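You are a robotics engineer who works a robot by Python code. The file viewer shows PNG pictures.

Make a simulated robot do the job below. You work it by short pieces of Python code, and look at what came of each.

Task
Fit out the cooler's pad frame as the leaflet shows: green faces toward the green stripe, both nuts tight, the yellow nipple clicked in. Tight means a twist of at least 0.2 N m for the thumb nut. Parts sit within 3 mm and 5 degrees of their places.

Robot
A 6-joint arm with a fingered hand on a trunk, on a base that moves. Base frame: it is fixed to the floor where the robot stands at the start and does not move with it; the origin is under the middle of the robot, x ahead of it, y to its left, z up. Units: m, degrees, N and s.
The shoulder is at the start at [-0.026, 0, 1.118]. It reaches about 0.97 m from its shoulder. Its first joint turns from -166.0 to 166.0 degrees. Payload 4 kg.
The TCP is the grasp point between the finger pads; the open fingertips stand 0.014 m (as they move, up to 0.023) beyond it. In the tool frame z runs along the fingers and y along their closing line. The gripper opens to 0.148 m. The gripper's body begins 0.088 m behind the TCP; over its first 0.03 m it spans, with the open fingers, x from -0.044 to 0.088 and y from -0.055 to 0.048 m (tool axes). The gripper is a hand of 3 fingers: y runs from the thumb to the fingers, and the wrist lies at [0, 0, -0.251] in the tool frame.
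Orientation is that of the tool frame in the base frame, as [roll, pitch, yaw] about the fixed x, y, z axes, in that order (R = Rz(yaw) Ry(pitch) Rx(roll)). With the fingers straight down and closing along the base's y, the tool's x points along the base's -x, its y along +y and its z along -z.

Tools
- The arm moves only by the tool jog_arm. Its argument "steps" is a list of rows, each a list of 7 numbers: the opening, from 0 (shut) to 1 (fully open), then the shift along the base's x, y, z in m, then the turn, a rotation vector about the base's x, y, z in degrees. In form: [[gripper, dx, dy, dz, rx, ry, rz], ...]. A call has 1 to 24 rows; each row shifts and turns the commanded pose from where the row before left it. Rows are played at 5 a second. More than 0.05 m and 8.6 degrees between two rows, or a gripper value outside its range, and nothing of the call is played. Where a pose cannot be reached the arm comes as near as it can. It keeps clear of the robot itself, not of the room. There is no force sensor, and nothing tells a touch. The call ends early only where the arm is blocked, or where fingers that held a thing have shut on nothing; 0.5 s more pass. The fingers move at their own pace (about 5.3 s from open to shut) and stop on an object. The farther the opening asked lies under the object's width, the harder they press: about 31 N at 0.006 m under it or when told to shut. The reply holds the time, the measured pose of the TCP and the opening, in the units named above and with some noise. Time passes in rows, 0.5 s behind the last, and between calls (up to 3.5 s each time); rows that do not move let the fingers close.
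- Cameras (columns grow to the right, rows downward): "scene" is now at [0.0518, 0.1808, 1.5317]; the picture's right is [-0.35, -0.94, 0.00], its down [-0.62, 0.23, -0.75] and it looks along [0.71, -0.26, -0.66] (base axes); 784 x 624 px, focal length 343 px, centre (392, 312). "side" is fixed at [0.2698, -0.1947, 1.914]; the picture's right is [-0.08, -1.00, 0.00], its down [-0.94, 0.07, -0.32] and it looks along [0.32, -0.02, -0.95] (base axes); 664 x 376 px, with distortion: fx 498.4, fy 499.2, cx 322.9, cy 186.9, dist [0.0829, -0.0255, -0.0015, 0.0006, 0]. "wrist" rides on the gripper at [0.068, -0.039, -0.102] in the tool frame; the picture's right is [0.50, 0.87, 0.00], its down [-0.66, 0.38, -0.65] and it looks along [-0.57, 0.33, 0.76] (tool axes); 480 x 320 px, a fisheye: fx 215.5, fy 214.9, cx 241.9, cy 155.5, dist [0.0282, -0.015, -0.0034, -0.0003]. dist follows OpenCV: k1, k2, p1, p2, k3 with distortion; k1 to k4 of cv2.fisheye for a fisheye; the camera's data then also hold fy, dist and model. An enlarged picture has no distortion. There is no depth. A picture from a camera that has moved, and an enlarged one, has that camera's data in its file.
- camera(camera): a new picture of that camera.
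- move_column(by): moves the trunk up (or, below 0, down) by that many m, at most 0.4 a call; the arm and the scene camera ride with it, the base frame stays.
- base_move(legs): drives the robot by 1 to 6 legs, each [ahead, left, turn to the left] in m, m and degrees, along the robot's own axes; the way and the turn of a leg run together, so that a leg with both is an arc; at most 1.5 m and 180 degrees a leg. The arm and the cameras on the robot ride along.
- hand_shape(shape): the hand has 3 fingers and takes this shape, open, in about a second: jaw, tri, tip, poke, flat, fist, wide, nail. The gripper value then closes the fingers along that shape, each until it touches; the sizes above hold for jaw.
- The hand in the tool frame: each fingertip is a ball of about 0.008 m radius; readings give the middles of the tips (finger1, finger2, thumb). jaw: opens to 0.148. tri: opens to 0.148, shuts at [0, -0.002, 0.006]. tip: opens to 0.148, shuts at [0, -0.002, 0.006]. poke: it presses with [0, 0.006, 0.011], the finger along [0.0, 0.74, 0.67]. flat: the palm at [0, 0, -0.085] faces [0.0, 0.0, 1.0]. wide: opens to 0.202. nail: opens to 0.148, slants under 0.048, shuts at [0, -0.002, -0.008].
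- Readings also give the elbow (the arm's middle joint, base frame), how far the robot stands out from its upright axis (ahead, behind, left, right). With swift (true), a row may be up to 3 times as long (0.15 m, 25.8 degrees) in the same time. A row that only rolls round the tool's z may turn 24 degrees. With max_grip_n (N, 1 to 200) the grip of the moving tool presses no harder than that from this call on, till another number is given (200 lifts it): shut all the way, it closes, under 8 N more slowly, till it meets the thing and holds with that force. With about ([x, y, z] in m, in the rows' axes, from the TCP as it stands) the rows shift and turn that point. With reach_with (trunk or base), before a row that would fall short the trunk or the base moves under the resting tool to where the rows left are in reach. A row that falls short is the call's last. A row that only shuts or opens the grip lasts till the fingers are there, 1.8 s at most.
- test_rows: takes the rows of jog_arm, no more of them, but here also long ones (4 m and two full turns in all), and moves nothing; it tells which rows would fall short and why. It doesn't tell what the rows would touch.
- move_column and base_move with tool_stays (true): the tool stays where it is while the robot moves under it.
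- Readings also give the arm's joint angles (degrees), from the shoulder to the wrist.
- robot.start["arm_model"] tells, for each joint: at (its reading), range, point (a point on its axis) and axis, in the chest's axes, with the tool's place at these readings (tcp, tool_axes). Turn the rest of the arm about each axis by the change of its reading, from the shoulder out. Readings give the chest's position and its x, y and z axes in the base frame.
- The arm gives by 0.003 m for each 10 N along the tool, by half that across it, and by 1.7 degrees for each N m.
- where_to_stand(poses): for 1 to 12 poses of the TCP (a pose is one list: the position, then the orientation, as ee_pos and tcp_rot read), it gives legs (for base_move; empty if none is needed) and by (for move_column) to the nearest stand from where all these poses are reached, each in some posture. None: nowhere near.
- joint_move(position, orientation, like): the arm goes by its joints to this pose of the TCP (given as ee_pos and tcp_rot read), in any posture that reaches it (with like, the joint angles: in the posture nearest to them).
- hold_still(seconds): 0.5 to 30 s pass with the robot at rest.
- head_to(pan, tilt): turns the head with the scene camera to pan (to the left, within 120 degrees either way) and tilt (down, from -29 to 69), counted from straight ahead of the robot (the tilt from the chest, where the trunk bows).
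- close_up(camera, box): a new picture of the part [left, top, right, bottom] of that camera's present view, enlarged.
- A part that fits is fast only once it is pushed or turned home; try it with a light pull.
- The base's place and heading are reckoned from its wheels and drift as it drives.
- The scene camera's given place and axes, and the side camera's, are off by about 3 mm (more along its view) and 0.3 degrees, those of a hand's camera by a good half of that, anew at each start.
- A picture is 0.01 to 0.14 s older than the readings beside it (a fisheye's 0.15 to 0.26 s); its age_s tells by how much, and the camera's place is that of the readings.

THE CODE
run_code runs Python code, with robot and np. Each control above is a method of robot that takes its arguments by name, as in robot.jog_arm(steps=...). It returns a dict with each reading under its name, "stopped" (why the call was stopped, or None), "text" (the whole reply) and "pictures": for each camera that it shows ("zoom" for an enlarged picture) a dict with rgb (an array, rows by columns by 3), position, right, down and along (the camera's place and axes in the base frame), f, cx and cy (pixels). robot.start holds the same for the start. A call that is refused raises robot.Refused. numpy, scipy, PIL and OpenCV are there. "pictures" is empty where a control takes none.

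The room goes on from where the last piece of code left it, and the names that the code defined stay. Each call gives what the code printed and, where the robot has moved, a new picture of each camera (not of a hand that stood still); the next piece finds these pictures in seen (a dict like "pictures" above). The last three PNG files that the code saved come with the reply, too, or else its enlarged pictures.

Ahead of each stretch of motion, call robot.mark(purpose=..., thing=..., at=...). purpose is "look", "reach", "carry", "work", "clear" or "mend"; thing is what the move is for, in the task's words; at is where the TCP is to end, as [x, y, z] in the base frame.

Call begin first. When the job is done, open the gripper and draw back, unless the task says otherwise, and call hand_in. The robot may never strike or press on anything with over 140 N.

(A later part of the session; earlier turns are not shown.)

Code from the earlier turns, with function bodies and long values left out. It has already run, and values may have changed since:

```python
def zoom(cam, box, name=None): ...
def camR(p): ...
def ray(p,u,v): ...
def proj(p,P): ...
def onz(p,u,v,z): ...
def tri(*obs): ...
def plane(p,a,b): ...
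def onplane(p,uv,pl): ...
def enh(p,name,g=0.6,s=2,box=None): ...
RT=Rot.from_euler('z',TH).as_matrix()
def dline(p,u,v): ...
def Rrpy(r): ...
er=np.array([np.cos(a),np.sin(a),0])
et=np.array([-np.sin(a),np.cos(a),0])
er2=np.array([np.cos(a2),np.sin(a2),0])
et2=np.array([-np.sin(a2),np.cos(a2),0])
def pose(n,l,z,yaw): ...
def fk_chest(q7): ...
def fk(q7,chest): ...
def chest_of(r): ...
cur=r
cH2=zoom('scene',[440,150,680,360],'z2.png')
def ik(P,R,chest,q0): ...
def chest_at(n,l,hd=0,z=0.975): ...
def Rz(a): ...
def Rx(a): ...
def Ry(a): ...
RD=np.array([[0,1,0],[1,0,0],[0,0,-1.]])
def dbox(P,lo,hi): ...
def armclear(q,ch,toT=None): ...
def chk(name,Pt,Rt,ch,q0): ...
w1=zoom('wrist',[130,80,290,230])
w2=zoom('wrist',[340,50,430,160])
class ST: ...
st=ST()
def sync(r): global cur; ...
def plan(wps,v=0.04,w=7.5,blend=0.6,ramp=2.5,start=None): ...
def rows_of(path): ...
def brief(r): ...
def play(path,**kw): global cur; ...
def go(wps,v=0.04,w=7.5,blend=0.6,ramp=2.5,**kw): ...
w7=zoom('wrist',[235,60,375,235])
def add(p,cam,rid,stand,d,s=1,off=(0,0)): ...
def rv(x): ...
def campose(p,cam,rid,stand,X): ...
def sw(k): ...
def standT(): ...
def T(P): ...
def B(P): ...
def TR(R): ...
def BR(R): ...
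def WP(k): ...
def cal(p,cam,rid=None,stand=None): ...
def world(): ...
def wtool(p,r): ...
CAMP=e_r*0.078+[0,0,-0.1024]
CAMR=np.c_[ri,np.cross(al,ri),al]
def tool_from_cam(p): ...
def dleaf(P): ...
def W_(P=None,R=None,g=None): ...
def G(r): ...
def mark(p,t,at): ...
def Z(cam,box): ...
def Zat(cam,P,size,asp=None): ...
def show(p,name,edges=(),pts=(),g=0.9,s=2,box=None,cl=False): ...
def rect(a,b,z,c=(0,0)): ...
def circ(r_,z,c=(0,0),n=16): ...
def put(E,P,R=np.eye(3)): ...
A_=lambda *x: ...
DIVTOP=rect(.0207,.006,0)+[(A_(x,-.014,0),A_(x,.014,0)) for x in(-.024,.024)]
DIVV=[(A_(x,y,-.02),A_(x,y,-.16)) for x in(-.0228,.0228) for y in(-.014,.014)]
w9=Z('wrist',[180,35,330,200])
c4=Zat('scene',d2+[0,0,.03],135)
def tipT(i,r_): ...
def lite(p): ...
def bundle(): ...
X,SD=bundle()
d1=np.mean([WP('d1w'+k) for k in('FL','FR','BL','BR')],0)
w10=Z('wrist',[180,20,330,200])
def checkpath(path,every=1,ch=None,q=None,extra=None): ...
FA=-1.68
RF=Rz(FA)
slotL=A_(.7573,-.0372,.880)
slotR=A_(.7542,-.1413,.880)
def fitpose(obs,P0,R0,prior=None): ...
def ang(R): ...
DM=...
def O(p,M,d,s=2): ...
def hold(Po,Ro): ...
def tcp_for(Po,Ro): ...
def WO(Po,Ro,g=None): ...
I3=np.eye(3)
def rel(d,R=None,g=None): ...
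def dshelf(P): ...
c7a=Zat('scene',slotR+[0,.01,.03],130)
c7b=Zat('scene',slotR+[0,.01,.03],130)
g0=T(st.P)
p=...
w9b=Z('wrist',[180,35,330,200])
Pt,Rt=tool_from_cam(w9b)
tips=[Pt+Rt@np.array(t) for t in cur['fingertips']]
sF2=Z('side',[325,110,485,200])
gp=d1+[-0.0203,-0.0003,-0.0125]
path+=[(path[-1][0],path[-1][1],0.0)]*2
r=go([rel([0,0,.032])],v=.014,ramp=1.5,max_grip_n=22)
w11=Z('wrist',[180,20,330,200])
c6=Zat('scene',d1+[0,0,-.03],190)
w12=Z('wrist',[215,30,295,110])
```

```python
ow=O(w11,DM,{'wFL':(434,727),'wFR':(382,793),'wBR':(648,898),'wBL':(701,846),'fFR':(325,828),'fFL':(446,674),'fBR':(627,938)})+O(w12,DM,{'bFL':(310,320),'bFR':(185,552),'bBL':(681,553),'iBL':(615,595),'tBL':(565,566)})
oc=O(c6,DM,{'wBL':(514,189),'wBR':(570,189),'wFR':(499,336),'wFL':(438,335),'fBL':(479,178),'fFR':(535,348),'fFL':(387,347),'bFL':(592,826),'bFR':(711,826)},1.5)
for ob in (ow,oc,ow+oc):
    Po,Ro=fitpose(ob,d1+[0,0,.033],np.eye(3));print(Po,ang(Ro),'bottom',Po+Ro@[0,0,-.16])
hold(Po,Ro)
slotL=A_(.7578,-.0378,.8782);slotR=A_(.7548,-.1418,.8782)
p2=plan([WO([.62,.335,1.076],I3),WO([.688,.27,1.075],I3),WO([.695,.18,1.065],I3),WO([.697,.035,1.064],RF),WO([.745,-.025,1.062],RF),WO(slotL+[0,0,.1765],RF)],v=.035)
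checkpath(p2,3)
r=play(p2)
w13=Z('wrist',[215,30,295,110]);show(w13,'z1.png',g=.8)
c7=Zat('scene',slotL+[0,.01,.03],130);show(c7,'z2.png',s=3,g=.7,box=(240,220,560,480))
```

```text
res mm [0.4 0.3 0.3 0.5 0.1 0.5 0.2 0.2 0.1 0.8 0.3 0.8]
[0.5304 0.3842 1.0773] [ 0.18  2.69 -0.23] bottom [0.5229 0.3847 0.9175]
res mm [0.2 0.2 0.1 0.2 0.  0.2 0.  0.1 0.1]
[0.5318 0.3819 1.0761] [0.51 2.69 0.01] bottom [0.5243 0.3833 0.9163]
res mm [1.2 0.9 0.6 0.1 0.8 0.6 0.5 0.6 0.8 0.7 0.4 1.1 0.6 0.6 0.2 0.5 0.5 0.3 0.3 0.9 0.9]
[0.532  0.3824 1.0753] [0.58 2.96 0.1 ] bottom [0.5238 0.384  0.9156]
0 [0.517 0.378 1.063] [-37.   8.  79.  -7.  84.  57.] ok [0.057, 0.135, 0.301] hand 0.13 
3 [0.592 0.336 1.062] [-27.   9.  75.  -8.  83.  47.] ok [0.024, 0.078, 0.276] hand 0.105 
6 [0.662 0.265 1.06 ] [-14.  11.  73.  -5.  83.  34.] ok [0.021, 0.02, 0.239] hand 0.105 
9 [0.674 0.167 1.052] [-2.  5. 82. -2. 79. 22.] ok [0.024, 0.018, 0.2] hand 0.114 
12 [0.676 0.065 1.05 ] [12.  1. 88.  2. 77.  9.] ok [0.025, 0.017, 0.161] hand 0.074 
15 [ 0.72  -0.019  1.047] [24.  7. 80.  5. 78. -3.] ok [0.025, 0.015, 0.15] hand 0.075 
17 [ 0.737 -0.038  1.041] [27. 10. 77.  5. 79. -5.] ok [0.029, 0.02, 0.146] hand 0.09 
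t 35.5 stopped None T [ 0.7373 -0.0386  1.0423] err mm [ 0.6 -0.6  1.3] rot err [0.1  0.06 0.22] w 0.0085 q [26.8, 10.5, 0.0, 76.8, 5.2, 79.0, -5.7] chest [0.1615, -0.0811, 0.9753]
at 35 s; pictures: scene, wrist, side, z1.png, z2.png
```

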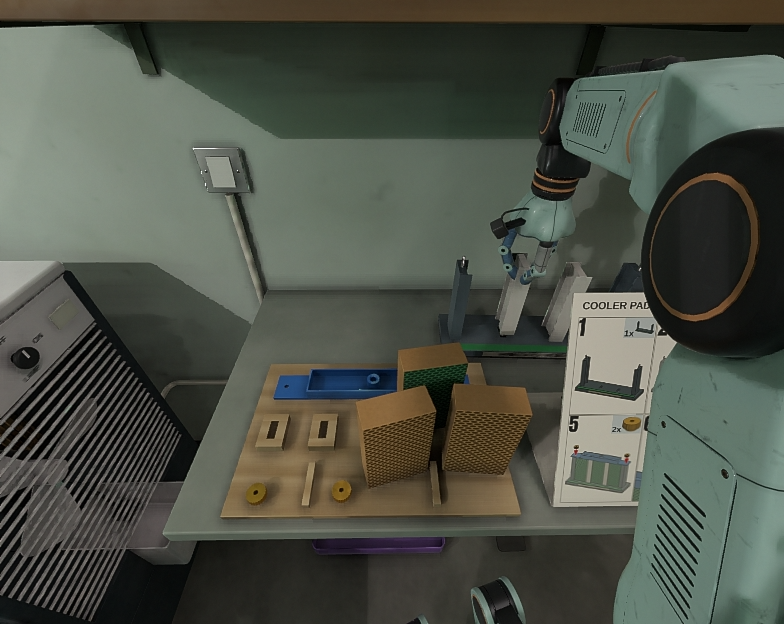

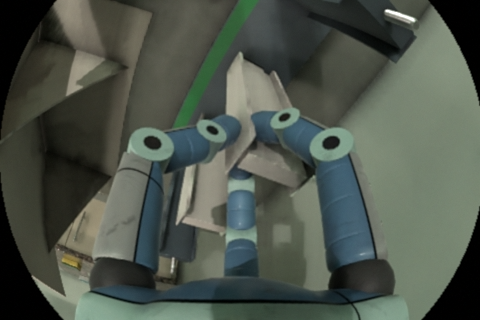

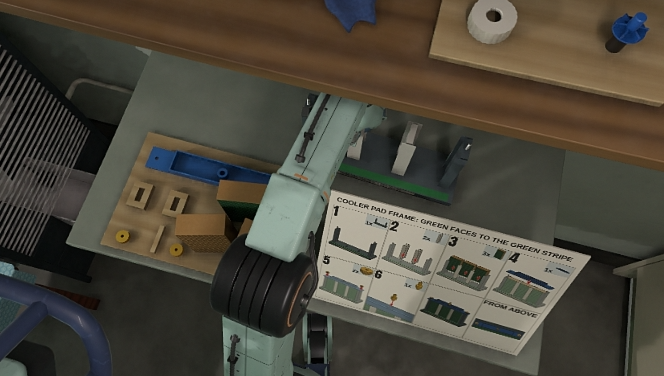

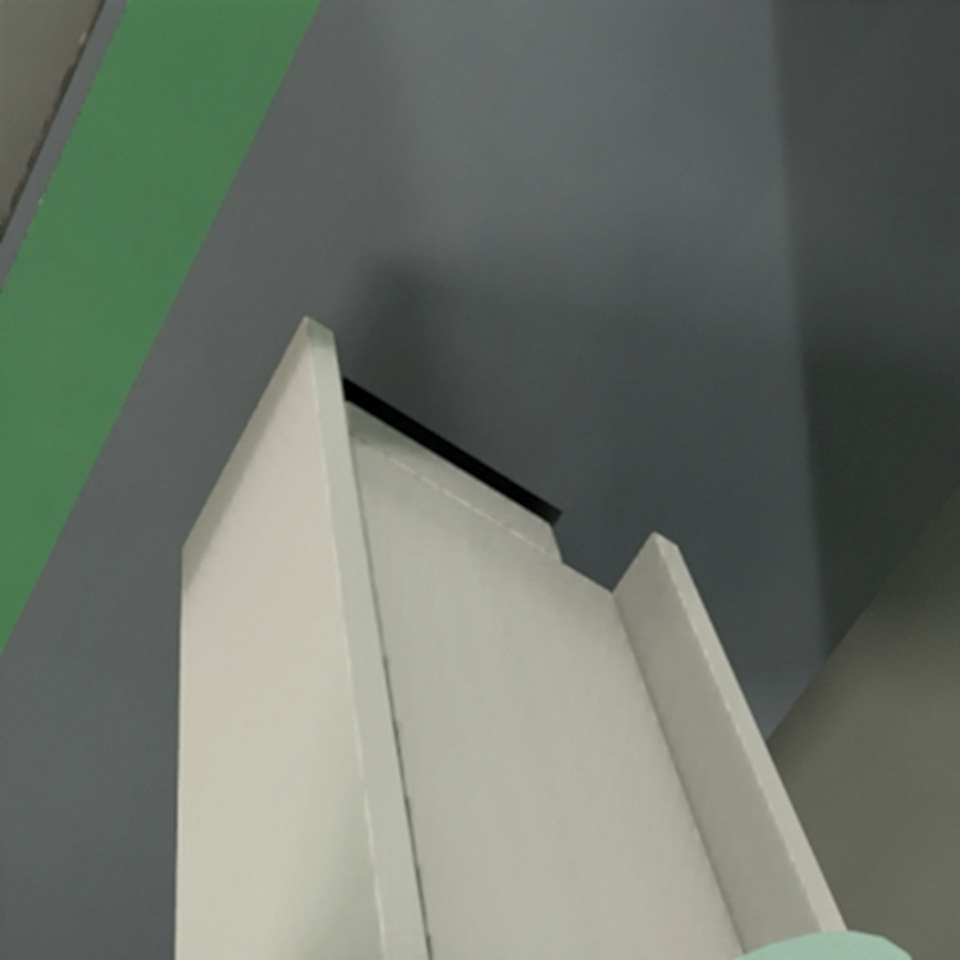

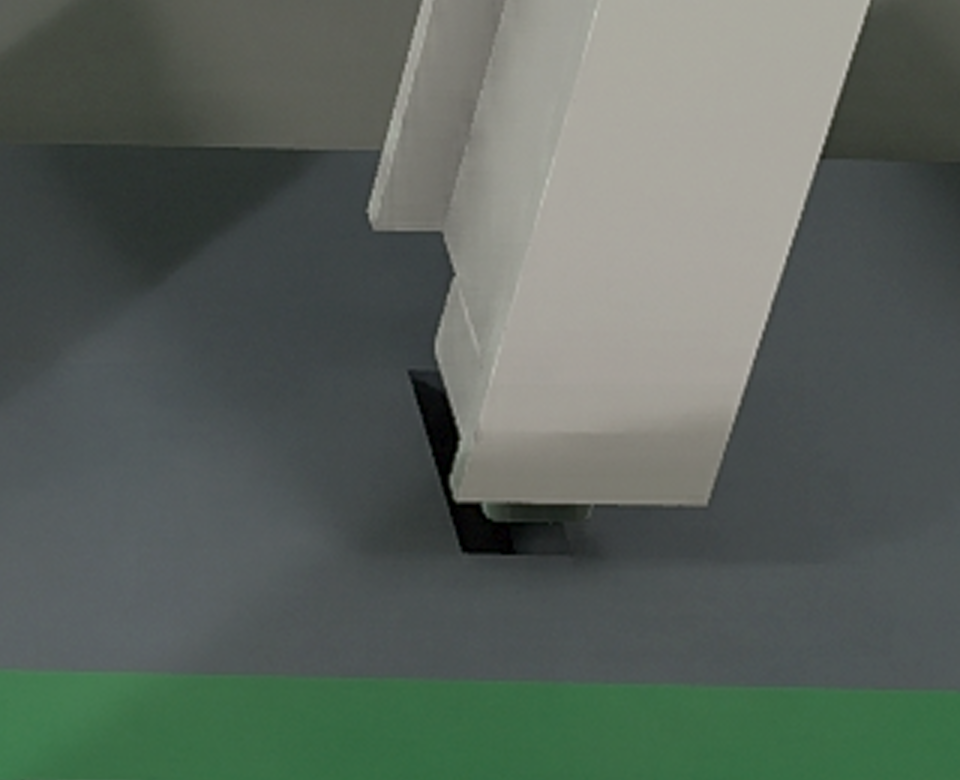

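```python
a,e=tri((w13,563/2,513/2),(c7,240+408/3,220+370/3));print('slot',a,e)
b,e=tri((w13,551/2,524/2),(c7,240+434/3,220+350/3));print('tenon bot',b,e)
c,e=tri((w13,562/2,562/2),(c7,240+455/3,220+273/3));print('tenon top',c,e)
d=a-(b+c)/2-[.0006,.0005,0];d[2]=0;print(d, 'drop',a[2]-c[2])
assert np.linalg.norm(d)<.0025
mark('work','second divider',T(st.P)+d+[0,0,a[2]-c[2]])
r=go([rel(d+[0,0,-.002]),rel(d+[0,0,a[2]-c[2]-.002])],v=.004,ramp=1,blend=.2)
w13=Z('wrist',[215,30,295,110]);show(w13,'z1.png',g=.8)
c7=Zat('scene',slotL+[0,.01,.03],130);show(c7,'z2.png',s=3,g=.7,box=(240,220,560,480))
```

```text
slot [ 0.7733 -0.032   0.8786] [0.3, 0.3]
tenon bot [ 0.771  -0.0329  0.884 ] [0.2, 0.2]
tenon top [ 0.7707 -0.0328  0.8965] [0.1, 0.1]
[0.0019 0.0003 0.    ] drop -0.017987010025988237
t 37.2 stopped None T [ 0.7383 -0.0373  1.0232] err mm [-0.3  0.4  2.2] rot err [-0.01 -0.14  0.12] w 0.0086 q [26.4, 10.7, 0.0, 79.5, 5.1, 76.0, -5.5] chest [0.1612, -0.081, 0.9753]
at 37 s; pictures: scene, wrist, side, z1.png, z2.png
```

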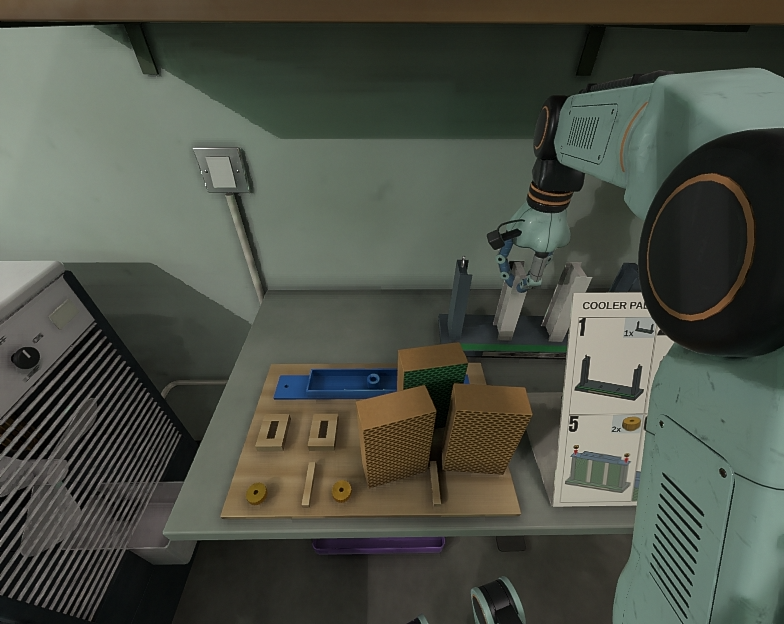

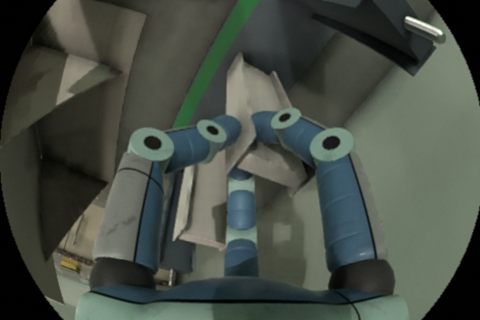

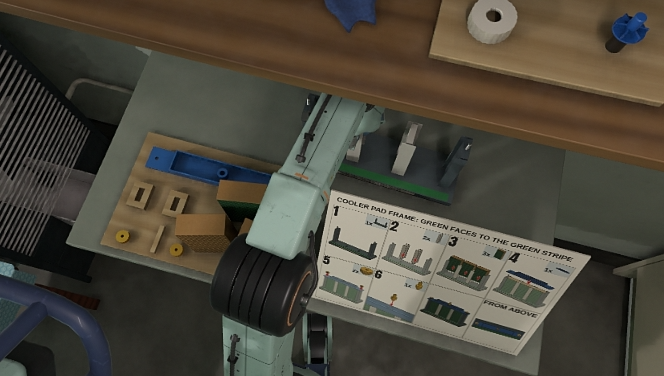

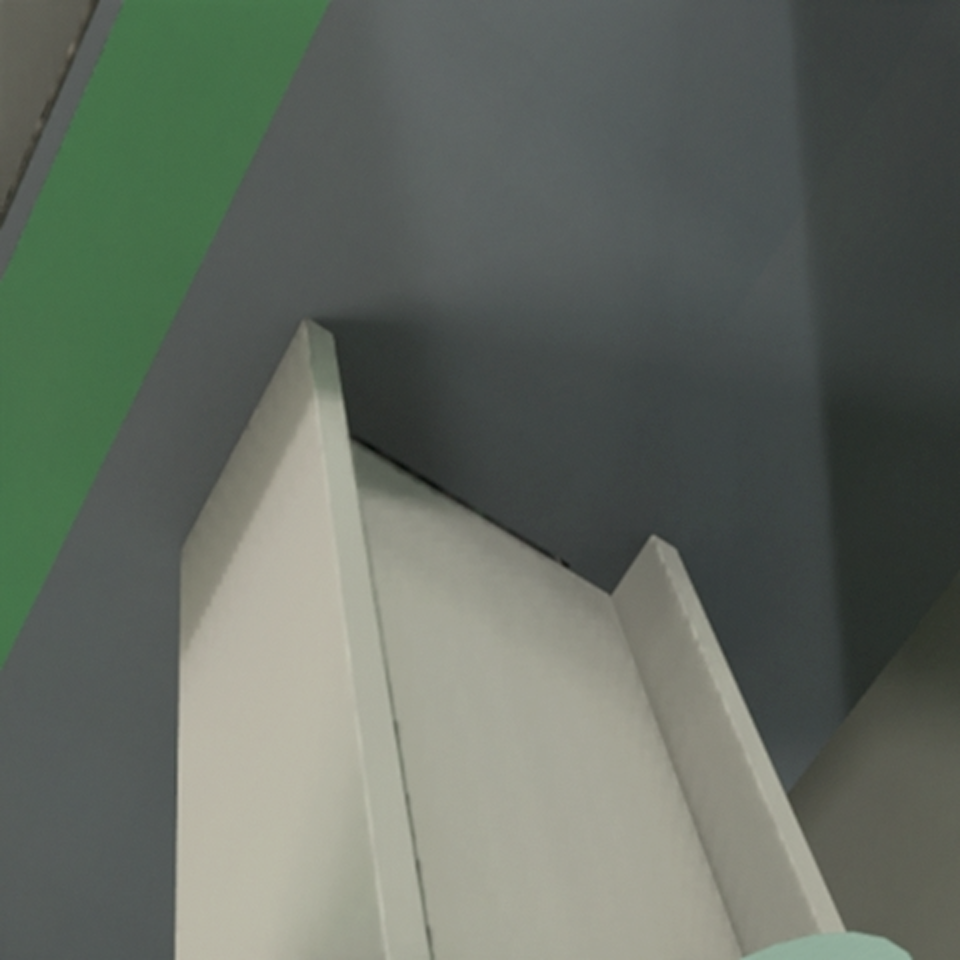

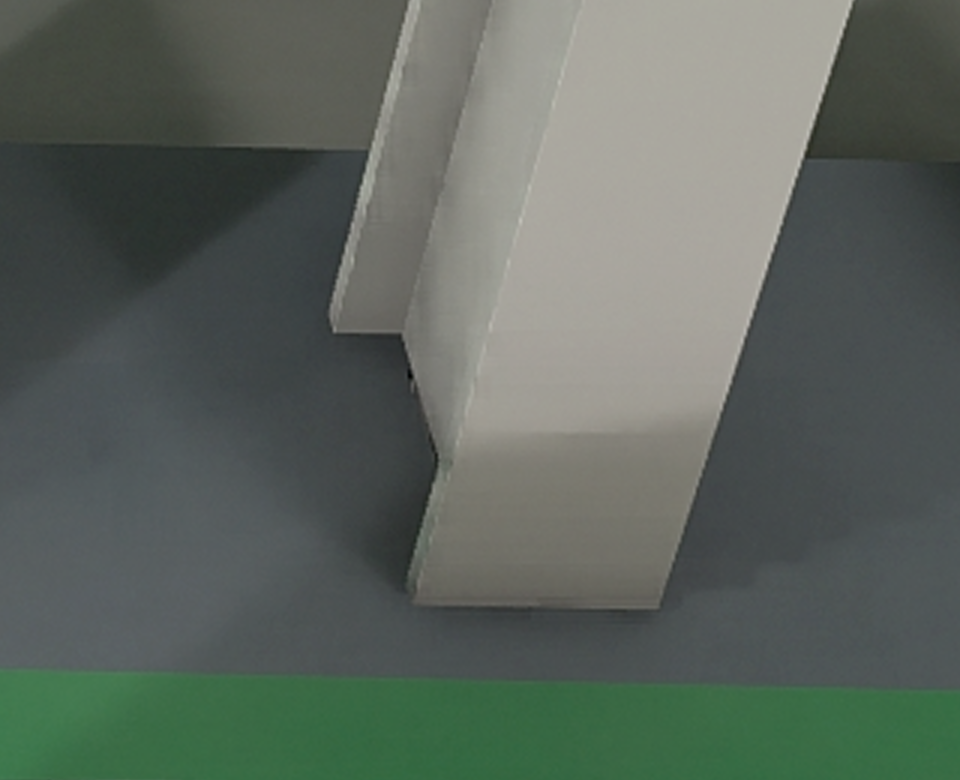

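```python
def toolcam(p):
    p=p.get('raw',p);d=X[('m','wrist')];q=dict(p);R=CAMR@rv(d[3:]);q.update(position=CAMP+CAMR@d[:3],right=R[:,0],down=R[:,1],along=R[:,2]);return q
for r_,p,j3,j2,s_ in [(.082,w2,(311,449),(411,751),2),(.034,w7,(516,281),(784,424),2),(.026,w9,(723,483),None,2),(.0125,w10,(606,567),(839,681),2)]:
    o=[]
    for uv,off in((j3,-.0085),(j2,-.0098)):
        if uv: Q=onplane(toolcam(p),(uv[0]/s_,uv[1]/s_),(et*off,et));o.append(A_(Q@er,Q[2]))
    print(r_,o,np.linalg.norm(o[0]-[r_,.006]),np.linalg.norm(o[0]-o[-1]))
# disc radii, body outline from the scene pictures
for uv in[(648,440),(943,420)]: Q=onplane(toolcam(w7),(uv[0]/2,uv[1]/2),(et*-.0098,et));print('disc2',Q@er,Q[2])
for uv in[(438,300),(607,268)]: Q=onplane(toolcam(w7),(uv[0]/2,uv[1]/2),(et*-.0085,et));print('disc3',Q@er,Q[2])
Pt,Rt=tool_from_cam(w9)
for nm,uv,off in[('J2',(936,260),.0098),('J3',(875,452),.0085),('lobe',(803,80),0),('lobe',(790,148),0),('base out',(835,5),0),('base in',(788,150),0)]:
    Q=(onplane(c4,(uv[0]/1.5,uv[1]/1.5),(Pt+Rt@et2*off,Rt@et2))-Pt)@Rt;print(nm,round(Q@er2,4),round(Q[2],4))
cc=cal(cH2,'scene',1,0);oo=np.array(w1['position']);Rt=RT.T@camR(w1)@CAMR.T;Pt=oo@RT-Rt@CAMP
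for nm,uv,off in[('J2',(133,271),.0098),('J3',(98,327),.0085),('lobe',(203,170),0),('lobe',(215,225),0),('lobe',(235,100),0),('neck',(288,45),0),('base out',(205,187),0),('base in',(218,232),0)]:
    Q=(onplane(cc,uv,(Pt+Rt@et2*off,Rt@et2))-Pt)@Rt;print(nm,round(Q@er2,4),round(Q[2],4))
```

```text
0.082 [array([ 0.0779, -0.0164]), array([ 0.0662, -0.0485])] 0.022743012899967163 0.034228679706974525
0.034 [array([ 0.0495, -0.0114]), array([ 0.0585, -0.0443])] 0.023307024024095447 0.03411140163698607
0.026 [array([ 0.04  , -0.0103])] 0.0214577504775824 0.0
0.0125 [array([ 0.0306, -0.0087]), array([ 0.045 , -0.0401])] 0.023304757764104126 0.03455448773688671
disc2 0.05081484494304276 -0.04079902573558798
disc2 0.06552973110951775 -0.048954637108088776
disc3 0.04234686749698529 -0.008400521551992182
disc3 0.05663612522439036 -0.01589600627684308
J2 0.0545 -0.044
J3 0.0427 -0.0118
lobe 0.0429 -0.0732
lobe 0.0398 -0.063
base out 0.0486 -0.0832
base in 0.0395 -0.0628
J2 0.0747 -0.0363
J3 0.0865 -0.0036
lobe 0.0487 -0.093
lobe 0.0393 -0.0733
lobe 0.0423 -0.1212
neck 0.0282 -0.1432
base out 0.0465 -0.0868
base in 0.0375 -0.0709
at 37 s; pictures: none, as the robot has not moved
```

```python
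def fingerpts(r_):
    xs=[.0125,.034,.082];f=lambda ys: np.polyval(np.polyfit(xs,ys,2),r_)
    return [A_(r_,.006),A_(f([.0306,.0495,.078]),f([-.0087,-.0114,-.0164])),A_(f([.045,.0585,.0662]),f([-.040,-.0443,-.0485])),A_(.037,-.089)]
def handsph(g):
    r_=g*.074+.008;fp=fingerpts(r_);C=[];Rr=[];tag=[]
    for i,a in enumerate(np.radians([30,150,-90])):
        e=A_(np.cos(a),np.sin(a),0)
        for k,rad in enumerate((.008,.0085,.0098)):
            for t in np.linspace(0,1,7): q=fp[k]*(1-t)+fp[k+1]*t;C.append(e*q[0]+[0,0,q[1]]);Rr.append(rad);tag.append(f'f{i}{k}')
        for q,rad in(((.034,-.101),.017),((.018,-.103),.019),((.02,-.125),.023)): C.append(e*q[0]+[0,0,q[1]]);Rr.append(rad);tag.append('lobe')
        C.append(-e*.019+[0,0,-.104]);Rr.append(.017);tag.append('side')
    for c,rad,t in[((0,0,-.115),.03,'palm'),((0,0,-.15),.033,'neck'),((0,0,-.19),.042,'j6'),((.076,-.044,-.108),.022,'cam'),((.07,-.04,-.135),.012,'cable')]: C.append(A_(*c));Rr.append(rad);tag.append(t)
    return np.array(C),np.array(Rr),tag
FC=(slotL+slotR)/2;print(FC)
def padpose(k):
    q={c:WP(k+c) for c in('FL','FR','BL','BR')};d=q['FL']-q['FR']+q['BL']-q['BR'];return np.mean(list(q.values()),0),np.degrees(np.arctan2(-d[0],d[1]))
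PADS={k:padpose(k) for k in 'ABC'};print(PADS)
OB={}
def obox(name,top,yaw,hx,hy,h): OB[name]=(np.array(top,float),Rz(yaw),A_(-hx,-hy,-h),A_(hx,hy,0))
for k in PADS: obox(k,*PADS[k],.02,.045,.157)
for nm,y,hy in[('divL',.052,.014),('divR',-.052,.014),('postL',.1525,.011),('postR',-.1525,.011)]: obox(nm,FC+RF@[0,y,.16],FA,.024,hy,.16)
for nm,y in[('studL',.1567),('studR',-.1567)]: obox(nm,FC+RF@[0,y,.183],FA,.003,.003,.03)
obox('table',[.66,0,.87],0,.27,.5,.04);obox('wall',[1.02,0,2],0,.1,2,2)
def dobs(P,skip=()):
    D={k:dbox((P-o)@R,lo,hi) for k,(o,R,lo,hi) in OB.items() if k not in skip};D['shelf']=dshelf(P);D['leaf']=dleaf(P);return D
def handclear(Pt,Rt,g,skip=(),n=2):
    C,Rr,tag=handsph(g);D=dobs(C@Rt.T+Pt,skip)
    return ' '.join(f'{k}/{tag[i]}:{d*1000:.0f}' for d,k,i in sorted((float((v-Rr).min()),k,int((v-Rr).argmin())) for k,v in D.items())[:n])
def padgrasp(top,yaw,lean,side,depth=.034,shift=0):
    """side +1: wrist to the left, thumb far; -1: wrist to the right, thumb near"""
    Ry_=Rz(yaw+(180 if side>0 else 0));return np.array(top)+Ry_@[.009,-shift,-depth],Ry_@Rx(lean)@RD
def chest_z(z):
    cp,cR=chest_of(cur);dz=z-cp[2];return cp+[dz/.147*.008,0,dz],cR@Ry(-dz/.147*4)
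BAY={'L':FC+RF@[0,.104,0],'M':FC.copy(),'R':FC+RF@[0,-.104,0]}
for bay,side,q0 in[('M',-1,[50,30,0,50,60,110,0]),('L',1,[-10,30,0,50,-60,110,-160]),('R',-1,[50,30,0,50,60,110,0])]:
    for lean in(57,61):
        for z in(.975,1.02,1.06,1.10):
            chk(f'{bay} {lean} {z}',*padgrasp(BAY[bay]+[0,0,.16+.157+.006],FA,lean,side),chest_z(z),q0)
        print('   end',handclear(*padgrasp(BAY[bay]+[0,0,.157],FA,lean,side),G(.036),n=3))
```

```text
[ 0.7563 -0.0898  0.8782]
{'A': (array([0.4776, 0.1893, 1.0267]), np.float64(16.038318085545498)), 'B': (array([0.489 , 0.072 , 1.0267]), np.float64(-4.263772179369356)), 'C': (array([0.5576, 0.1378, 1.0267]), np.float64(10.000311570276516))}
M 57 0.975     [ 53.  37.  35.  67. 120.  -8.] BAD 0.000 (np.float64(0.018), np.float64(0.045), np.float64(0.089))
M 57 1.02      [ 52.  35.  49.  62. 115. -18.] ok (np.float64(0.017), np.float64(0.031), np.float64(0.13))
M 57 1.06      [ 51.  35.  57.  58. 110. -24.] ok (np.float64(0.002), np.float64(0.009), np.float64(0.155))
M 57 1.1       [ 51.  36.  63.  56. 106. -29.] ok (np.float64(-0.013), np.float64(-0.008), np.float64(0.174))
   end divR/f22:1 studR/j6:2 divL/f00:8
M 61 0.975     [ 54.  37.  38.  71. 120.  -8.] BAD 0.000 (np.float64(0.033), np.float64(0.059), np.float64(0.085))
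M 61 1.02      [ 53.  36.  50.  65. 115. -18.] BAD 0.000 (np.float64(0.032), np.float64(0.042), np.float64(0.122))
M 61 1.06      [ 52.  36.  57.  61. 112. -24.] ok (np.float64(0.01), np.float64(0.02), np.float64(0.146))
M 61 1.1       [ 51.  37.  63.  59. 108. -30.] ok (np.float64(-0.007), np.float64(0.001), np.float64(0.164))
   end studR/j6:-9 divR/f22:-0 postR/lobe:2
L 57 0.975     [  -3.   26.   49.  -56.  113. -169.] ok (np.float64(0.017), np.float64(0.061), np.float64(0.184))
L 57 1.02      [  -3.   25.   59.  -54.  108. -161.] ok (np.float64(0.011), np.float64(0.042), np.float64(0.212))
L 57 1.06      [  -3.   26.   66.  -52.  104. -156.] ok (np.float64(-0.007), np.float64(0.024), np.float64(0.233))
L 57 1.1       [  -3.   28.   72.  -51.  100. -151.] ok (np.float64(-0.013), np.float64(0.006), np.float64(0.252))
   end postL/f22:2 studL/side:8 divL/f00:8
L 61 0.975     [  -4.   26.   51.  -60.  113. -168.] ok (np.float64(0.033), np.float64(0.077), np.float64(0.183))
L 61 1.02      [  -4.   26.   60.  -57.  109. -161.] ok (np.float64(0.02), np.float64(0.055), np.float64(0.209))
L 61 1.06      [  -4.   27.   67.  -55.  105. -155.] ok (np.float64(0.001), np.float64(0.035), np.float64(0.23))
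L 61 1.1       [  -4.   29.   72.  -54.  102. -150.] ok (np.float64(-0.013), np.float64(0.018), np.float64(0.248))
   end postL/f11:3 divL/f00:10 studL/side:11
R 57 0.975     [ 63.  51.  12.  76. 126.   0.] BAD 0.023 (np.float64(0.028), np.float64(0.071), np.float64(0.041))
R 57 1.02      [ 61.  55.  12.  71. 127.  -4.] BAD 0.008 (np.float64(0.02), np.float64(0.058), np.float64(0.055))
R 57 1.06      [ 59.  52.  26.  63. 124. -15.] BAD 0.000 (np.float64(0.017), np.float64(0.04), np.float64(0.1))
R 57 1.1       [ 59.  50.  39.  57. 118. -25.] BAD 0.000 (np.float64(0.016), np.float64(0.021), np.float64(0.14))
   end postR/f22:2 studR/side:8 divR/f00:8
R 61 0.975     [ 63.  53.  12.  80. 127.   2.] BAD 0.021 (np.float64(0.043), np.float64(0.086), np.float64(0.032))
R 61 1.02      [ 61.  57.  12.  75. 127.  -2.] BAD 0.007 (np.float64(0.036), np.float64(0.073), np.float64(0.046))
R 61 1.06      [ 60.  53.  26.  67. 125. -14.] BAD 0.000 (np.float64(0.033), np.float64(0.055), np.float64(0.091))
R 61 1.1       [ 59.  51.  38.  61. 120. -24.] BAD 0.000 (np.float64(0.027), np.float64(0.035), np.float64(0.129))
   end postR/f11:3 divR/f00:10 studR/side:11
at 37 s; pictures: none, as the robot has not moved
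```

```python
for k in 'CAB':
    for sh in(-.008,0,.008,.016):
        print(k,sh,[handclear(*padgrasp(*PADS[k],56,1,.032,sh),G(r_),skip=(k,)+(('A','C') if k=='B' else ()),n=2) for r_ in(.036,.041,.045)])
Pt,Rt=T(st.P),TR(st.R)
cJ=Zat('scene',Pt+Rt@[0,0,-.19],190);
_,_,pts_,axs_=fk(cur['joint angles'],chest_of(cur));a6=TR(axs_[5]);zt=Rt[:,2];Rh=np.c_[np.cross(a6,zt),a6,zt]
show(cJ,'z1.png',put(rect(.03,.03,-.18)+rect(.03,.03,-.215)+circ(.028,-.143)+circ(.028,-.165),Pt,Rh),g=.6,s=1.5)
```

```text
C -0.008 ['A/f12:0 B/f01:11', 'A/f12:-0 B/f00:11', 'A/f12:-1 B/f00:11']
C 0 ['A/f12:1 B/f00:9', 'A/f12:0 B/f00:9', 'A/f12:-0 B/f00:9']
C 0.008 ['A/f12:2 B/f00:10', 'A/f12:1 B/f00:8', 'A/f12:1 B/f00:7']
C 0.016 ['A/f12:3 B/f00:13', 'A/f12:2 B/f00:11', 'A/f12:2 B/f00:9']
A -0.008 ['C/f20:15 B/f00:28', 'C/f20:11 B/f00:26', 'C/f20:8 B/f00:25']
A 0 ['C/f20:21 B/f00:36', 'C/f20:17 B/f00:34', 'C/f20:15 B/f00:33']
A 0.008 ['C/f20:27 B/f00:44', 'C/f20:24 B/f00:42', 'C/f20:22 B/f00:40']
A 0.016 ['C/f20:33 B/f00:52', 'C/f20:31 B/f00:50', 'C/f20:30 B/f00:48']
B -0.008 ['leaf/f20:75 table/f11:86', 'leaf/f20:75 table/f11:84', 'leaf/f20:75 table/f10:81']
B 0 ['leaf/f00:82 table/f11:86', 'leaf/f00:83 table/f11:84', 'table/f10:81 leaf/f20:83']
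B 0.008 ['table/f11:86 leaf/f00:89', 'table/f11:84 leaf/f00:89', 'table/f10:81 leaf/f00:89']
B 0.016 ['table/f11:86 leaf/f00:96', 'table/f11:84 leaf/f00:96', 'table/f10:81 leaf/f00:96']
at 37 s; pictures: z1.png
```

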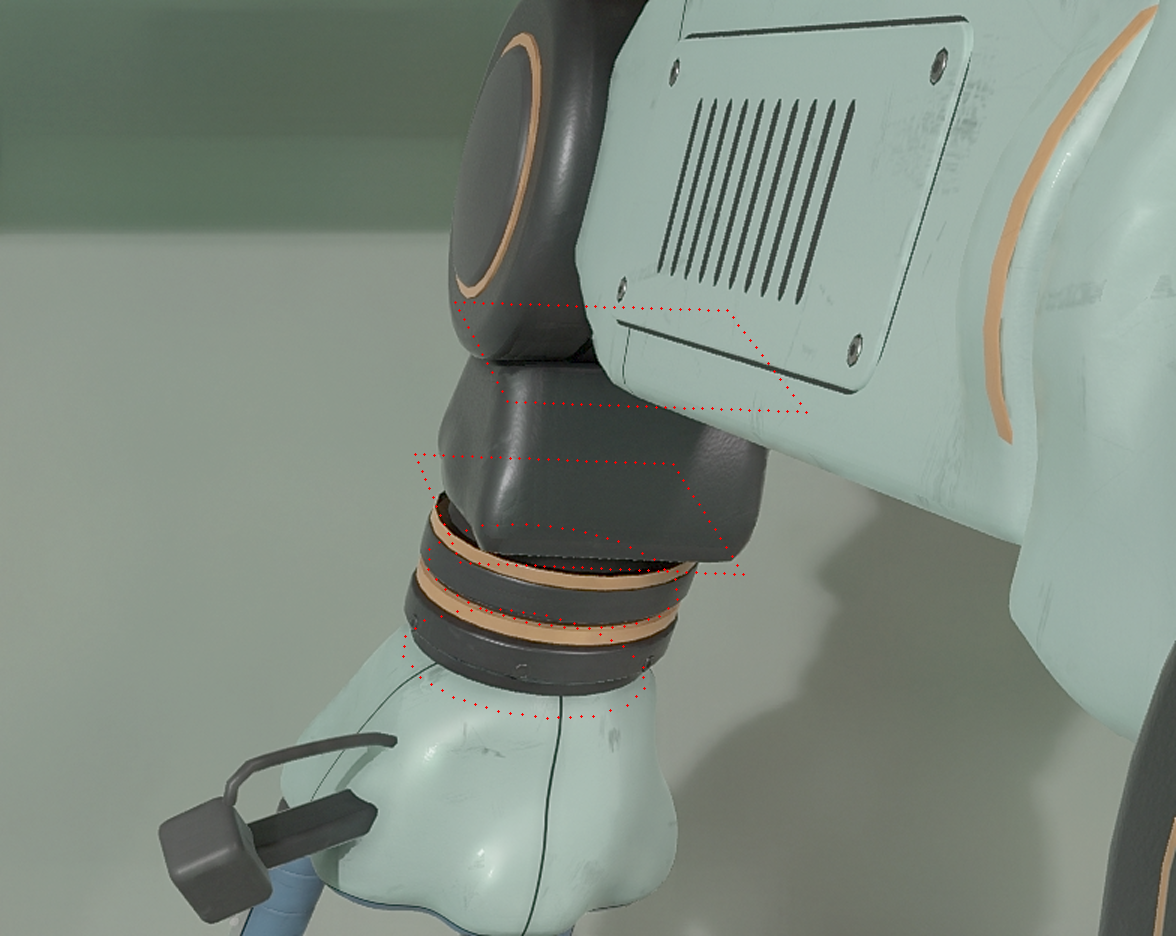

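```python
_hs=handsph
def handsph(g):
    C,Rr,tag=_hs(g);C=list(C);Rr=list(Rr);i=tag.index('j6');C[i]=A_(0,0,-.2);Rr[i]=.04;i=tag.index('neck');Rr[i]=.03
    return np.array(C+[A_(0,0,-.17)]),np.array(Rr+[.03]),tag+['neck']
LEAN=56.5;DEP=.032
gP,gR=padgrasp(*PADS['A'],LEAN,1,DEP,.002);lat=Rz(PADS['A'][1])@[0,1,0]
g0=T(st.P)
def lean_R(yaw,lean,az): return Rz(az)@Rx(-lean)@Rz(-az)@Rz(yaw)@RD
pA=plan([W_(g0+[-.032,0,.02],None,G(.033)),W_([.675,.0,1.056],RD),W_([.63,.10,1.064],lean_R(25,0,16)),W_([.56,.20,1.07],lean_R(90,8,16),G(.04)),W_([.50,.27,1.06],lean_R(155,28,16),G(.046)),W_(gP+lat*.09+[0,0,.022],lean_R(190,50,16)),W_(gP+lat*.075+[0,0,.012],gR)],v=.042,w=8.3,blend=.6,start=(st.P,st.R,G(.033)))
q=checkpath(pA,2,extra=lambda P,R,g:handclear(P,R,g))
pA2=plan([W_(gP,gR,G(.043))],v=.02,start=pA[-1]);q=checkpath(pA2,1,q=q,extra=lambda P,R,g:handclear(P,R,g))
PADPTS=np.array([[x,y,z] for x in(-.02,0,.02) for y in np.linspace(-.045,.045,13) for z in np.linspace(-.157,0,9)])
def padclear(P,R,g,skip):
    Q=(PADPTS@st.hR.T+st.hP)@R.T+P;D=dobs(Q,skip);k=min(D,key=lambda k:D[k].min());return f'pad-{k}:{D[k].min()*1000:.0f} '+handclear(P,R,g,skip,1)
st.hP=gR.T@(PADS['A'][0]-gP);st.hR=gR.T@Rz(PADS['A'][1])
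ZH=.8782+.16+.157+.006
def carryA(start): return plan([WO([.485,.205,1.13],Rz(30)),WO([.53,.235,1.17],Rz(62)),WO([.62,.21,1.195],Rz(100)),WO([.675,.12,1.203],Rz(140)),WO([.69,.02,1.204],Rz(165)),WO([.74,-.06,1.204],Rz(176)),WO([*BAY['M'][:2],ZH],Rz(180+FA))],v=.035,w=7.5,start=start)
s0=WO(PADS['A'][0]+[0,0,.06],Rz(PADS['A'][1]),G(.036))
q=checkpath(carryA(s0),1,ch=chest_z(1.035),q=q,extra=lambda P,R,g:padclear(P,R,g,('A',)))
```

```text
0 [ 0.731 -0.037  1.025] [26. 10. 80.  5. 76. -5.] ok [0.039, 0.029, 0.135] hand 0.082 divL/f10:6 postL/f01:37
2 [ 0.685 -0.01   1.05 ] [24.  3. 86.  5. 79. -4.] ok [0.024, 0.013, 0.151] hand 0.048 divL/f10:23 postL/f01:33
4 [0.651 0.054 1.06 ] [14. -1. 89.  3. 81. -8.] ok [0.019, 0.013, 0.163] hand 0.057 leaf/f22:58 C/f20:59
6 [0.625 0.106 1.064] [  5.  -4.  91.   0.  81. -15.] ok [0.018, 0.036, 0.185] hand 0.093 C/f20:26 shelf/j6:71
8 [0.607 0.133 1.066] [ -1.  -5.  92.  -3.  82. -25.] ok [0.02, 0.054, 0.203] hand 0.099 C/f20:27 shelf/j6:69
10 [0.59  0.158 1.067] [ -8.  -5.  93.  -6.  83. -34.] ok [0.018, 0.074, 0.223] hand 0.099 C/f00:24 B/f20:63
12 [0.572 0.183 1.069] [-14.  -6.  93.  -9.  83. -43.] ok [0.021, 0.095, 0.244] hand 0.103 C/f20:33 A/f00:50
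14 [0.556 0.205 1.069] [-20.  -5.  93. -12.  85. -53.] ok [0.031, 0.114, 0.263] hand 0.11 C/f20:35 A/f00:35
16 [0.541 0.222 1.067] [-26.  -2.  91. -16.  90. -63.] ok [0.044, 0.127, 0.277] hand 0.12 A/f00:26 C/f20:36
18 [0.526 0.239 1.064] [-32.   1.  90. -20.  93. -72.] ok [0.064, 0.145, 0.291] hand 0.135 A/f00:24 C/f20:42
20 [0.512 0.256 1.062] [-38.   3.  89. -24.  96. -82.] ok [0.091, 0.17, 0.302] hand 0.153 A/f00:25 C/f20:56
22 [0.495 0.27  1.056] [-43.   6.  89. -27.  99. -92.] ok [0.125, 0.198, 0.311] hand 0.178 A/f00:26 C/f20:73
24 [0.473 0.272 1.039] [ -47.   10.   91.  -30.  104. -101.] ok [0.17, 0.231, 0.317] hand 0.205 A/f00:20 C/f20:81
26 [0.451 0.274 1.022] [ -51.   14.   93.  -33.  108. -109.] ok [0.224, 0.275, 0.325] hand 0.23 A/f00:18 C/f20:95
28 [0.447 0.263 1.008] [ -52.   17.   96.  -36.  110. -115.] ok [0.246, 0.299, 0.328] hand 0.249 A/f00:10 C/f20:91
29 [0.448 0.261 1.007] [ -52.   17.   96.  -36.  110. -116.] ok [0.246, 0.3, 0.328] hand 0.251 A/f00:8 C/f20:89
0 [0.449 0.257 1.006] [ -52.   17.   97.  -36.  110. -116.] ok [0.245, 0.299, 0.327] hand 0.251 A/f00:7 C/f20:85
1 [0.452 0.244 1.004] [ -51.   15.  100.  -37.  109. -116.] ok [0.243, 0.297, 0.325] hand 0.252 A/f00:5 C/f20:72
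2 [0.458 0.225 1.001] [ -50.   13.  103.  -37.  107. -116.] ok [0.24, 0.294, 0.32] hand 0.252 A/f00:4 C/f20:52
3 [0.464 0.205 0.997] [ -48.   11.  107.  -38.  105. -117.] ok [0.238, 0.291, 0.315] hand 0.253 A/f00:3 C/f20:33
4 [0.467 0.193 0.995] [ -47.   10.  109.  -39.  104. -117.] ok [0.237, 0.29, 0.311] hand 0.253 A/f00:3 C/f20:21
5 [0.468 0.189 0.995] [ -47.   10.  109.  -39.  103. -117.] ok [0.237, 0.289, 0.309] hand 0.253 A/f00:3 C/f20:18
0 [0.469 0.19  1.06 ] [ -47.   10.  110.  -39.  103. -119.] ok [0.217, 0.271, 0.347] hand 0.195 pad-C:23 C/f20:35
1 [0.472 0.195 1.074] [ -49.    8.  110.  -42.  103. -122.] ok [0.221, 0.28, 0.354] hand 0.185 pad-C:16 C/f20:47
2 [0.477 0.201 1.093] [ -51.    5.  111.  -46.  103. -127.] ok [0.228, 0.293, 0.362] hand 0.17 pad-C:5 C/f20:67
3 [0.487 0.208 1.106] [ -53.    3.  112.  -50.  101. -132.] ok [0.233, 0.306, 0.368] hand 0.159 pad-C:7 C/f10:79
4 [0.498 0.214 1.116] [ -54.    0.  114.  -54.   98. -137.] ok [0.235, 0.315, 0.37] hand 0.15 pad-C:7 C/f10:78
5 [0.509 0.22  1.125] [ -55.   -2.  115.  -58.   94. -142.] ok [0.235, 0.323, 0.371] hand 0.141 pad-C:2 C/f10:80
6 [0.521 0.225 1.134] [ -55.   -6.  117.  -61.   89. -147.] ok [0.233, 0.327, 0.367] hand 0.132 pad-C:8 C/f10:83
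7 [0.537 0.224 1.141] [ -53.   -9.  120.  -65.   83. -152.] ok [0.227, 0.325, 0.358] hand 0.122 pad-C:12 C/f10:84
8 [0.555 0.219 1.146] [ -50.  -14.  123.  -68.   75. -159.] ok [0.216, 0.319, 0.345] hand 0.111 pad-C:18 C/f11:85
9 [0.574 0.214 1.151] [ -45.  -18.  126.  -71.   65. -165.] ok [0.202, 0.31, 0.329] hand 0.1 pad-C:18 C/f11:86
10 [0.593 0.208 1.156] [ -38.  -22.  128.  -72.   53. -173.] BAD [0.184, 0.297, 0.307] hand 0.089 pad-C:13 C/f11:90
11 [0.611 0.202 1.161] [ -29.  -25.  129.  -70.   40. -184.] BAD [0.164, 0.28, 0.278] hand 0.078 pad-C:9 shelf/cam:82
12 [0.626 0.191 1.164] [ -18.  -27.  129.  -61.   24. -201.] BAD [0.145, 0.257, 0.25] hand 0.071 pad-C:18 shelf/cam:75
13 [0.638 0.175 1.165] [  -5.  -28.  129.  -16.   12. -253.] BAD [0.126, 0.212, 0.202] hand 0.066 pad-C:22 shelf/cam:70
14 [0.649 0.158 1.167] [   7.  -26.  128.   51.   19. -327.] BAD [0.108, 0.175, 0.17] hand 0.062 pad-C:28 shelf/cam:66
15 [0.661 0.142 1.168] [  18.  -23.  125.   66.   34. -350.] BAD [0.079, 0.157, 0.148] hand 0.058 pad-C:35 shelf/cam:63
16 [0.672 0.125 1.17 ] [  27.  -18.  121.   69.   47. -360.] BAD [0.055, 0.134, 0.135] hand 0.055 pad-C:42 shelf/cam:60
17 [0.681 0.104 1.171] [  34.  -13.  116.   69.   60. -368.] BAD [0.035, 0.107, 0.129] hand 0.054 pad-C:51 shelf/j6:58
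18 [0.687 0.076 1.171] [  39.   -7.  110.   68.   71. -374.] BAD [0.02, 0.08, 0.129] hand 0.054 pad-postL:34 shelf/j6:53
19 [0.693 0.047 1.172] [  44.   -0.  103.   65.   81. -378.] BAD [0.011, 0.051, 0.133] hand 0.054 pad-postL:21 shelf/j6:50
20 [0.7   0.018 1.172] [  47.    7.   94.   62.   90. -382.] BAD [0.005, 0.022, 0.142] hand 0.053 pad-postL:15 shelf/j6:47
21 [ 0.716 -0.011  1.172] [  49.   13.   85.   61.   97. -383.] BAD [-0.002, 0.007, 0.155] hand 0.053 pad-divL:13 shelf/j6:53
22 [ 0.735 -0.041  1.172] [  50.   21.   74.   60.  103. -383.] BAD [-0.004, 0.003, 0.161] hand 0.053 pad-divL:9 shelf/cable:52
23 [ 0.752 -0.069  1.171] [  51.   28.   62.   59.  109. -382.] BAD [0.001, 0.009, 0.156] hand 0.048 pad-divL:8 shelf/cam:53
24 [ 0.762 -0.086  1.17 ] [  52.   33.   54.   60.  112. -380.] BAD [0.011, 0.017, 0.146] hand 0.05 pad-divL:6 shelf/cam:54
25 [ 0.765 -0.092  1.169] [  52.   35.   51.   60.  113. -380.] BAD [0.013, 0.02, 0.142] hand 0.05 pad-divL:6 shelf/cam:55
at 37 s; pictures: none, as the robot has not moved
```

```python
def flipR(s,y0): return lean_R((180+y0)*(1-s)+FA*s,LEAN*(1-2*s),y0*(1-s)+FA*s)
def carryA(start):
    y0=PADS['A'][1]
    return plan([W_([.468,.195,1.11],flipR(.07,y0)),W_([.475,.19,1.16],flipR(.22,y0)),W_([.49,.175,1.165],flipR(.4,y0)),W_([.51,.155,1.168],flipR(.6,y0)),W_([.535,.13,1.182],flipR(.8,y0)),W_([.58,.10,1.176],flipR(.97,y0)),WO([.655,.04,1.203],Rz(180+FA)),WO([.715,-.06,1.203],Rz(178)),WO([*BAY['M'][:2],ZH],Rz(180+FA))],v=.035,w=8.3,start=start,blend=.5)
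qA=np.array([-47,10,0,110,-39,103,-119.])
q=checkpath(carryA(s0),1,ch=chest_z(1.035),q=qA,extra=lambda P,R,g:padclear(P,R,g,('A',)))
```

```text
0 [0.468 0.189 1.061] [ -46.   10.  109.  -38.  103. -117.] ok [0.212, 0.263, 0.345] hand 0.193 pad-C:24 C/f20:36
1 [0.468 0.191 1.079] [ -46.    7.  107.  -37.  104. -115.] ok [0.195, 0.252, 0.347] hand 0.176 pad-C:19 C/f20:52
2 [0.468 0.194 1.104] [ -46.    4.  104.  -35.  105. -111.] ok [0.17, 0.239, 0.351] hand 0.155 pad-C:11 C/f20:77
3 [0.47  0.194 1.121] [ -44.    2.  102.  -34.  106. -107.] ok [0.148, 0.228, 0.352] hand 0.144 pad-C:4 C/f20:93
4 [0.471 0.193 1.133] [ -43.   -0.  100.  -32.  105. -103.] ok [0.13, 0.221, 0.352] hand 0.139 pad-C:1 C/f10:102
5 [0.473 0.191 1.145] [-42.  -2.  99. -30. 105. -98.] ok [0.116, 0.216, 0.353] hand 0.137 pad-C:2 C/f10:109
6 [0.475 0.19  1.156] [-40.  -4.  98. -28. 104. -93.] ok [0.107, 0.213, 0.355] hand 0.129 pad-C:14 C/f10:117
7 [0.477 0.188 1.161] [-38.  -6.  97. -25. 102. -89.] ok [0.098, 0.206, 0.353] hand 0.119 pad-C:18 shelf/j6:112
8 [0.48  0.185 1.162] [-35.  -8.  97. -22. 100. -84.] ok [0.088, 0.199, 0.349] hand 0.109 pad-C:20 shelf/j6:102
9 [0.483 0.182 1.163] [-32.  -9.  98. -20.  98. -80.] ok [0.08, 0.194, 0.345] hand 0.101 pad-C:22 shelf/j6:95
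10 [0.486 0.179 1.164] [-29. -11.  98. -17.  95. -76.] ok [0.075, 0.191, 0.34] hand 0.095 pad-C:25 shelf/j6:89
11 [0.49  0.175 1.165] [-26. -13.  99. -14.  92. -72.] ok [0.071, 0.188, 0.335] hand 0.09 pad-C:28 shelf/j6:84
12 [0.493 0.172 1.165] [-22. -14.  99. -10.  90. -69.] ok [0.063, 0.182, 0.327] hand 0.083 pad-C:29 shelf/j6:77
13 [0.497 0.168 1.166] [-17. -15. 100.  -6.  89. -66.] ok [0.055, 0.175, 0.314] hand 0.076 pad-C:29 shelf/j6:69
14 [0.5   0.165 1.167] [-13. -16. 100.  -1.  87. -64.] ok [0.049, 0.169, 0.3] hand 0.07 pad-C:29 shelf/j6:62
15 [0.504 0.161 1.167] [ -8. -17. 101.   3.  85. -62.] ok [0.046, 0.165, 0.288] hand 0.066 pad-C:28 shelf/j6:58
16 [0.508 0.157 1.168] [ -4. -18. 103.   8.  84. -59.] ok [0.044, 0.162, 0.276] hand 0.063 pad-C:26 shelf/j6:55
17 [0.511 0.154 1.169] [  1. -19. 103.  13.  83. -58.] ok [0.042, 0.158, 0.264] hand 0.06 pad-C:24 shelf/j6:51
18 [0.516 0.149 1.171] [  6. -19. 104.  18.  83. -56.] ok [0.037, 0.149, 0.253] hand 0.054 pad-C:22 shelf/j6:44
19 [0.52  0.145 1.174] [ 11. -18. 104.  23.  84. -54.] ok [0.034, 0.142, 0.242] hand 0.049 pad-C:21 shelf/j6:38
20 [0.525 0.14  1.176] [ 16. -18. 105.  28.  85. -52.] ok [0.033, 0.136, 0.232] hand 0.047 pad-C:20 shelf/j6:35
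21 [0.53  0.135 1.179] [ 20. -18. 106.  33.  86. -50.] ok [0.03, 0.132, 0.223] hand 0.046 pad-C:20 shelf/j6:33
22 [0.535 0.131 1.181] [ 24. -17. 107.  37.  87. -48.] ok [0.024, 0.128, 0.214] hand 0.046 pad-C:20 shelf/j6:33
23 [0.543 0.125 1.181] [ 28. -16. 107.  41.  89. -45.] ok [0.013, 0.116, 0.202] hand 0.044 pad-C:18 shelf/j6:29
24 [0.552 0.118 1.18 ] [ 32. -14. 107.  45.  90. -42.] ok [0.001, 0.103, 0.187] hand 0.045 pad-C:17 shelf/j6:28
25 [0.562 0.112 1.178] [ 35. -11. 108.  49.  92. -39.] ok [-0.003, 0.092, 0.172] hand 0.049 pad-C:16 shelf/j6:31
26 [0.572 0.105 1.177] [ 38.  -9. 108.  53.  93. -36.] ok [-0.002, 0.085, 0.157] hand 0.055 pad-C:18 shelf/j6:37
27 [0.587 0.095 1.176] [ 40.  -7. 107.  55.  94. -33.] ok [0.002, 0.074, 0.145] hand 0.06 pad-C:19 shelf/j6:42
28 [0.612 0.076 1.174] [ 42.  -2. 103.  56.  96. -32.] ok [0.001, 0.05, 0.141] hand 0.06 pad-C:21 shelf/j6:45
29 [0.64  0.055 1.172] [ 43.   3.  97.  57.  98. -30.] ok [0.002, 0.024, 0.142] hand 0.055 pad-C:35 shelf/j6:44
30 [0.665 0.032 1.171] [ 45.   8.  92.  58. 100. -29.] ok [-0.0, 0.007, 0.147] hand 0.054 pad-leaf:50 shelf/j6:47
31 [0.684 0.004 1.171] [ 47.  13.  85.  57. 103. -28.] ok [-0.003, 0.006, 0.155] hand 0.054 pad-postL:41 shelf/j6:51
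32 [ 0.702 -0.026  1.171] [ 49.  18.  79.  57. 105. -28.] ok [-0.004, 0.002, 0.16] hand 0.054 pad-divL:22 shelf/j6:54
33 [ 0.721 -0.054  1.171] [ 51.  23.  71.  58. 108. -26.] ok [-0.003, 0.005, 0.16] hand 0.049 pad-divL:8 shelf/cable:53
34 [ 0.744 -0.076  1.17 ] [ 52.  29.  61.  59. 111. -23.] ok [0.003, 0.01, 0.154] hand 0.049 pad-divL:7 shelf/cam:54
35 [ 0.76  -0.088  1.169] [ 52.  33.  54.  60. 113. -21.] ok [0.011, 0.017, 0.146] hand 0.05 pad-divL:6 shelf/cam:55
36 [ 0.765 -0.092  1.169] [ 52.  35.  51.  60. 113. -20.] ok [0.013, 0.02, 0.142] hand 0.05 pad-divL:6 shelf/cam:55
at 37 s; pictures: none, as the robot has not moved
```

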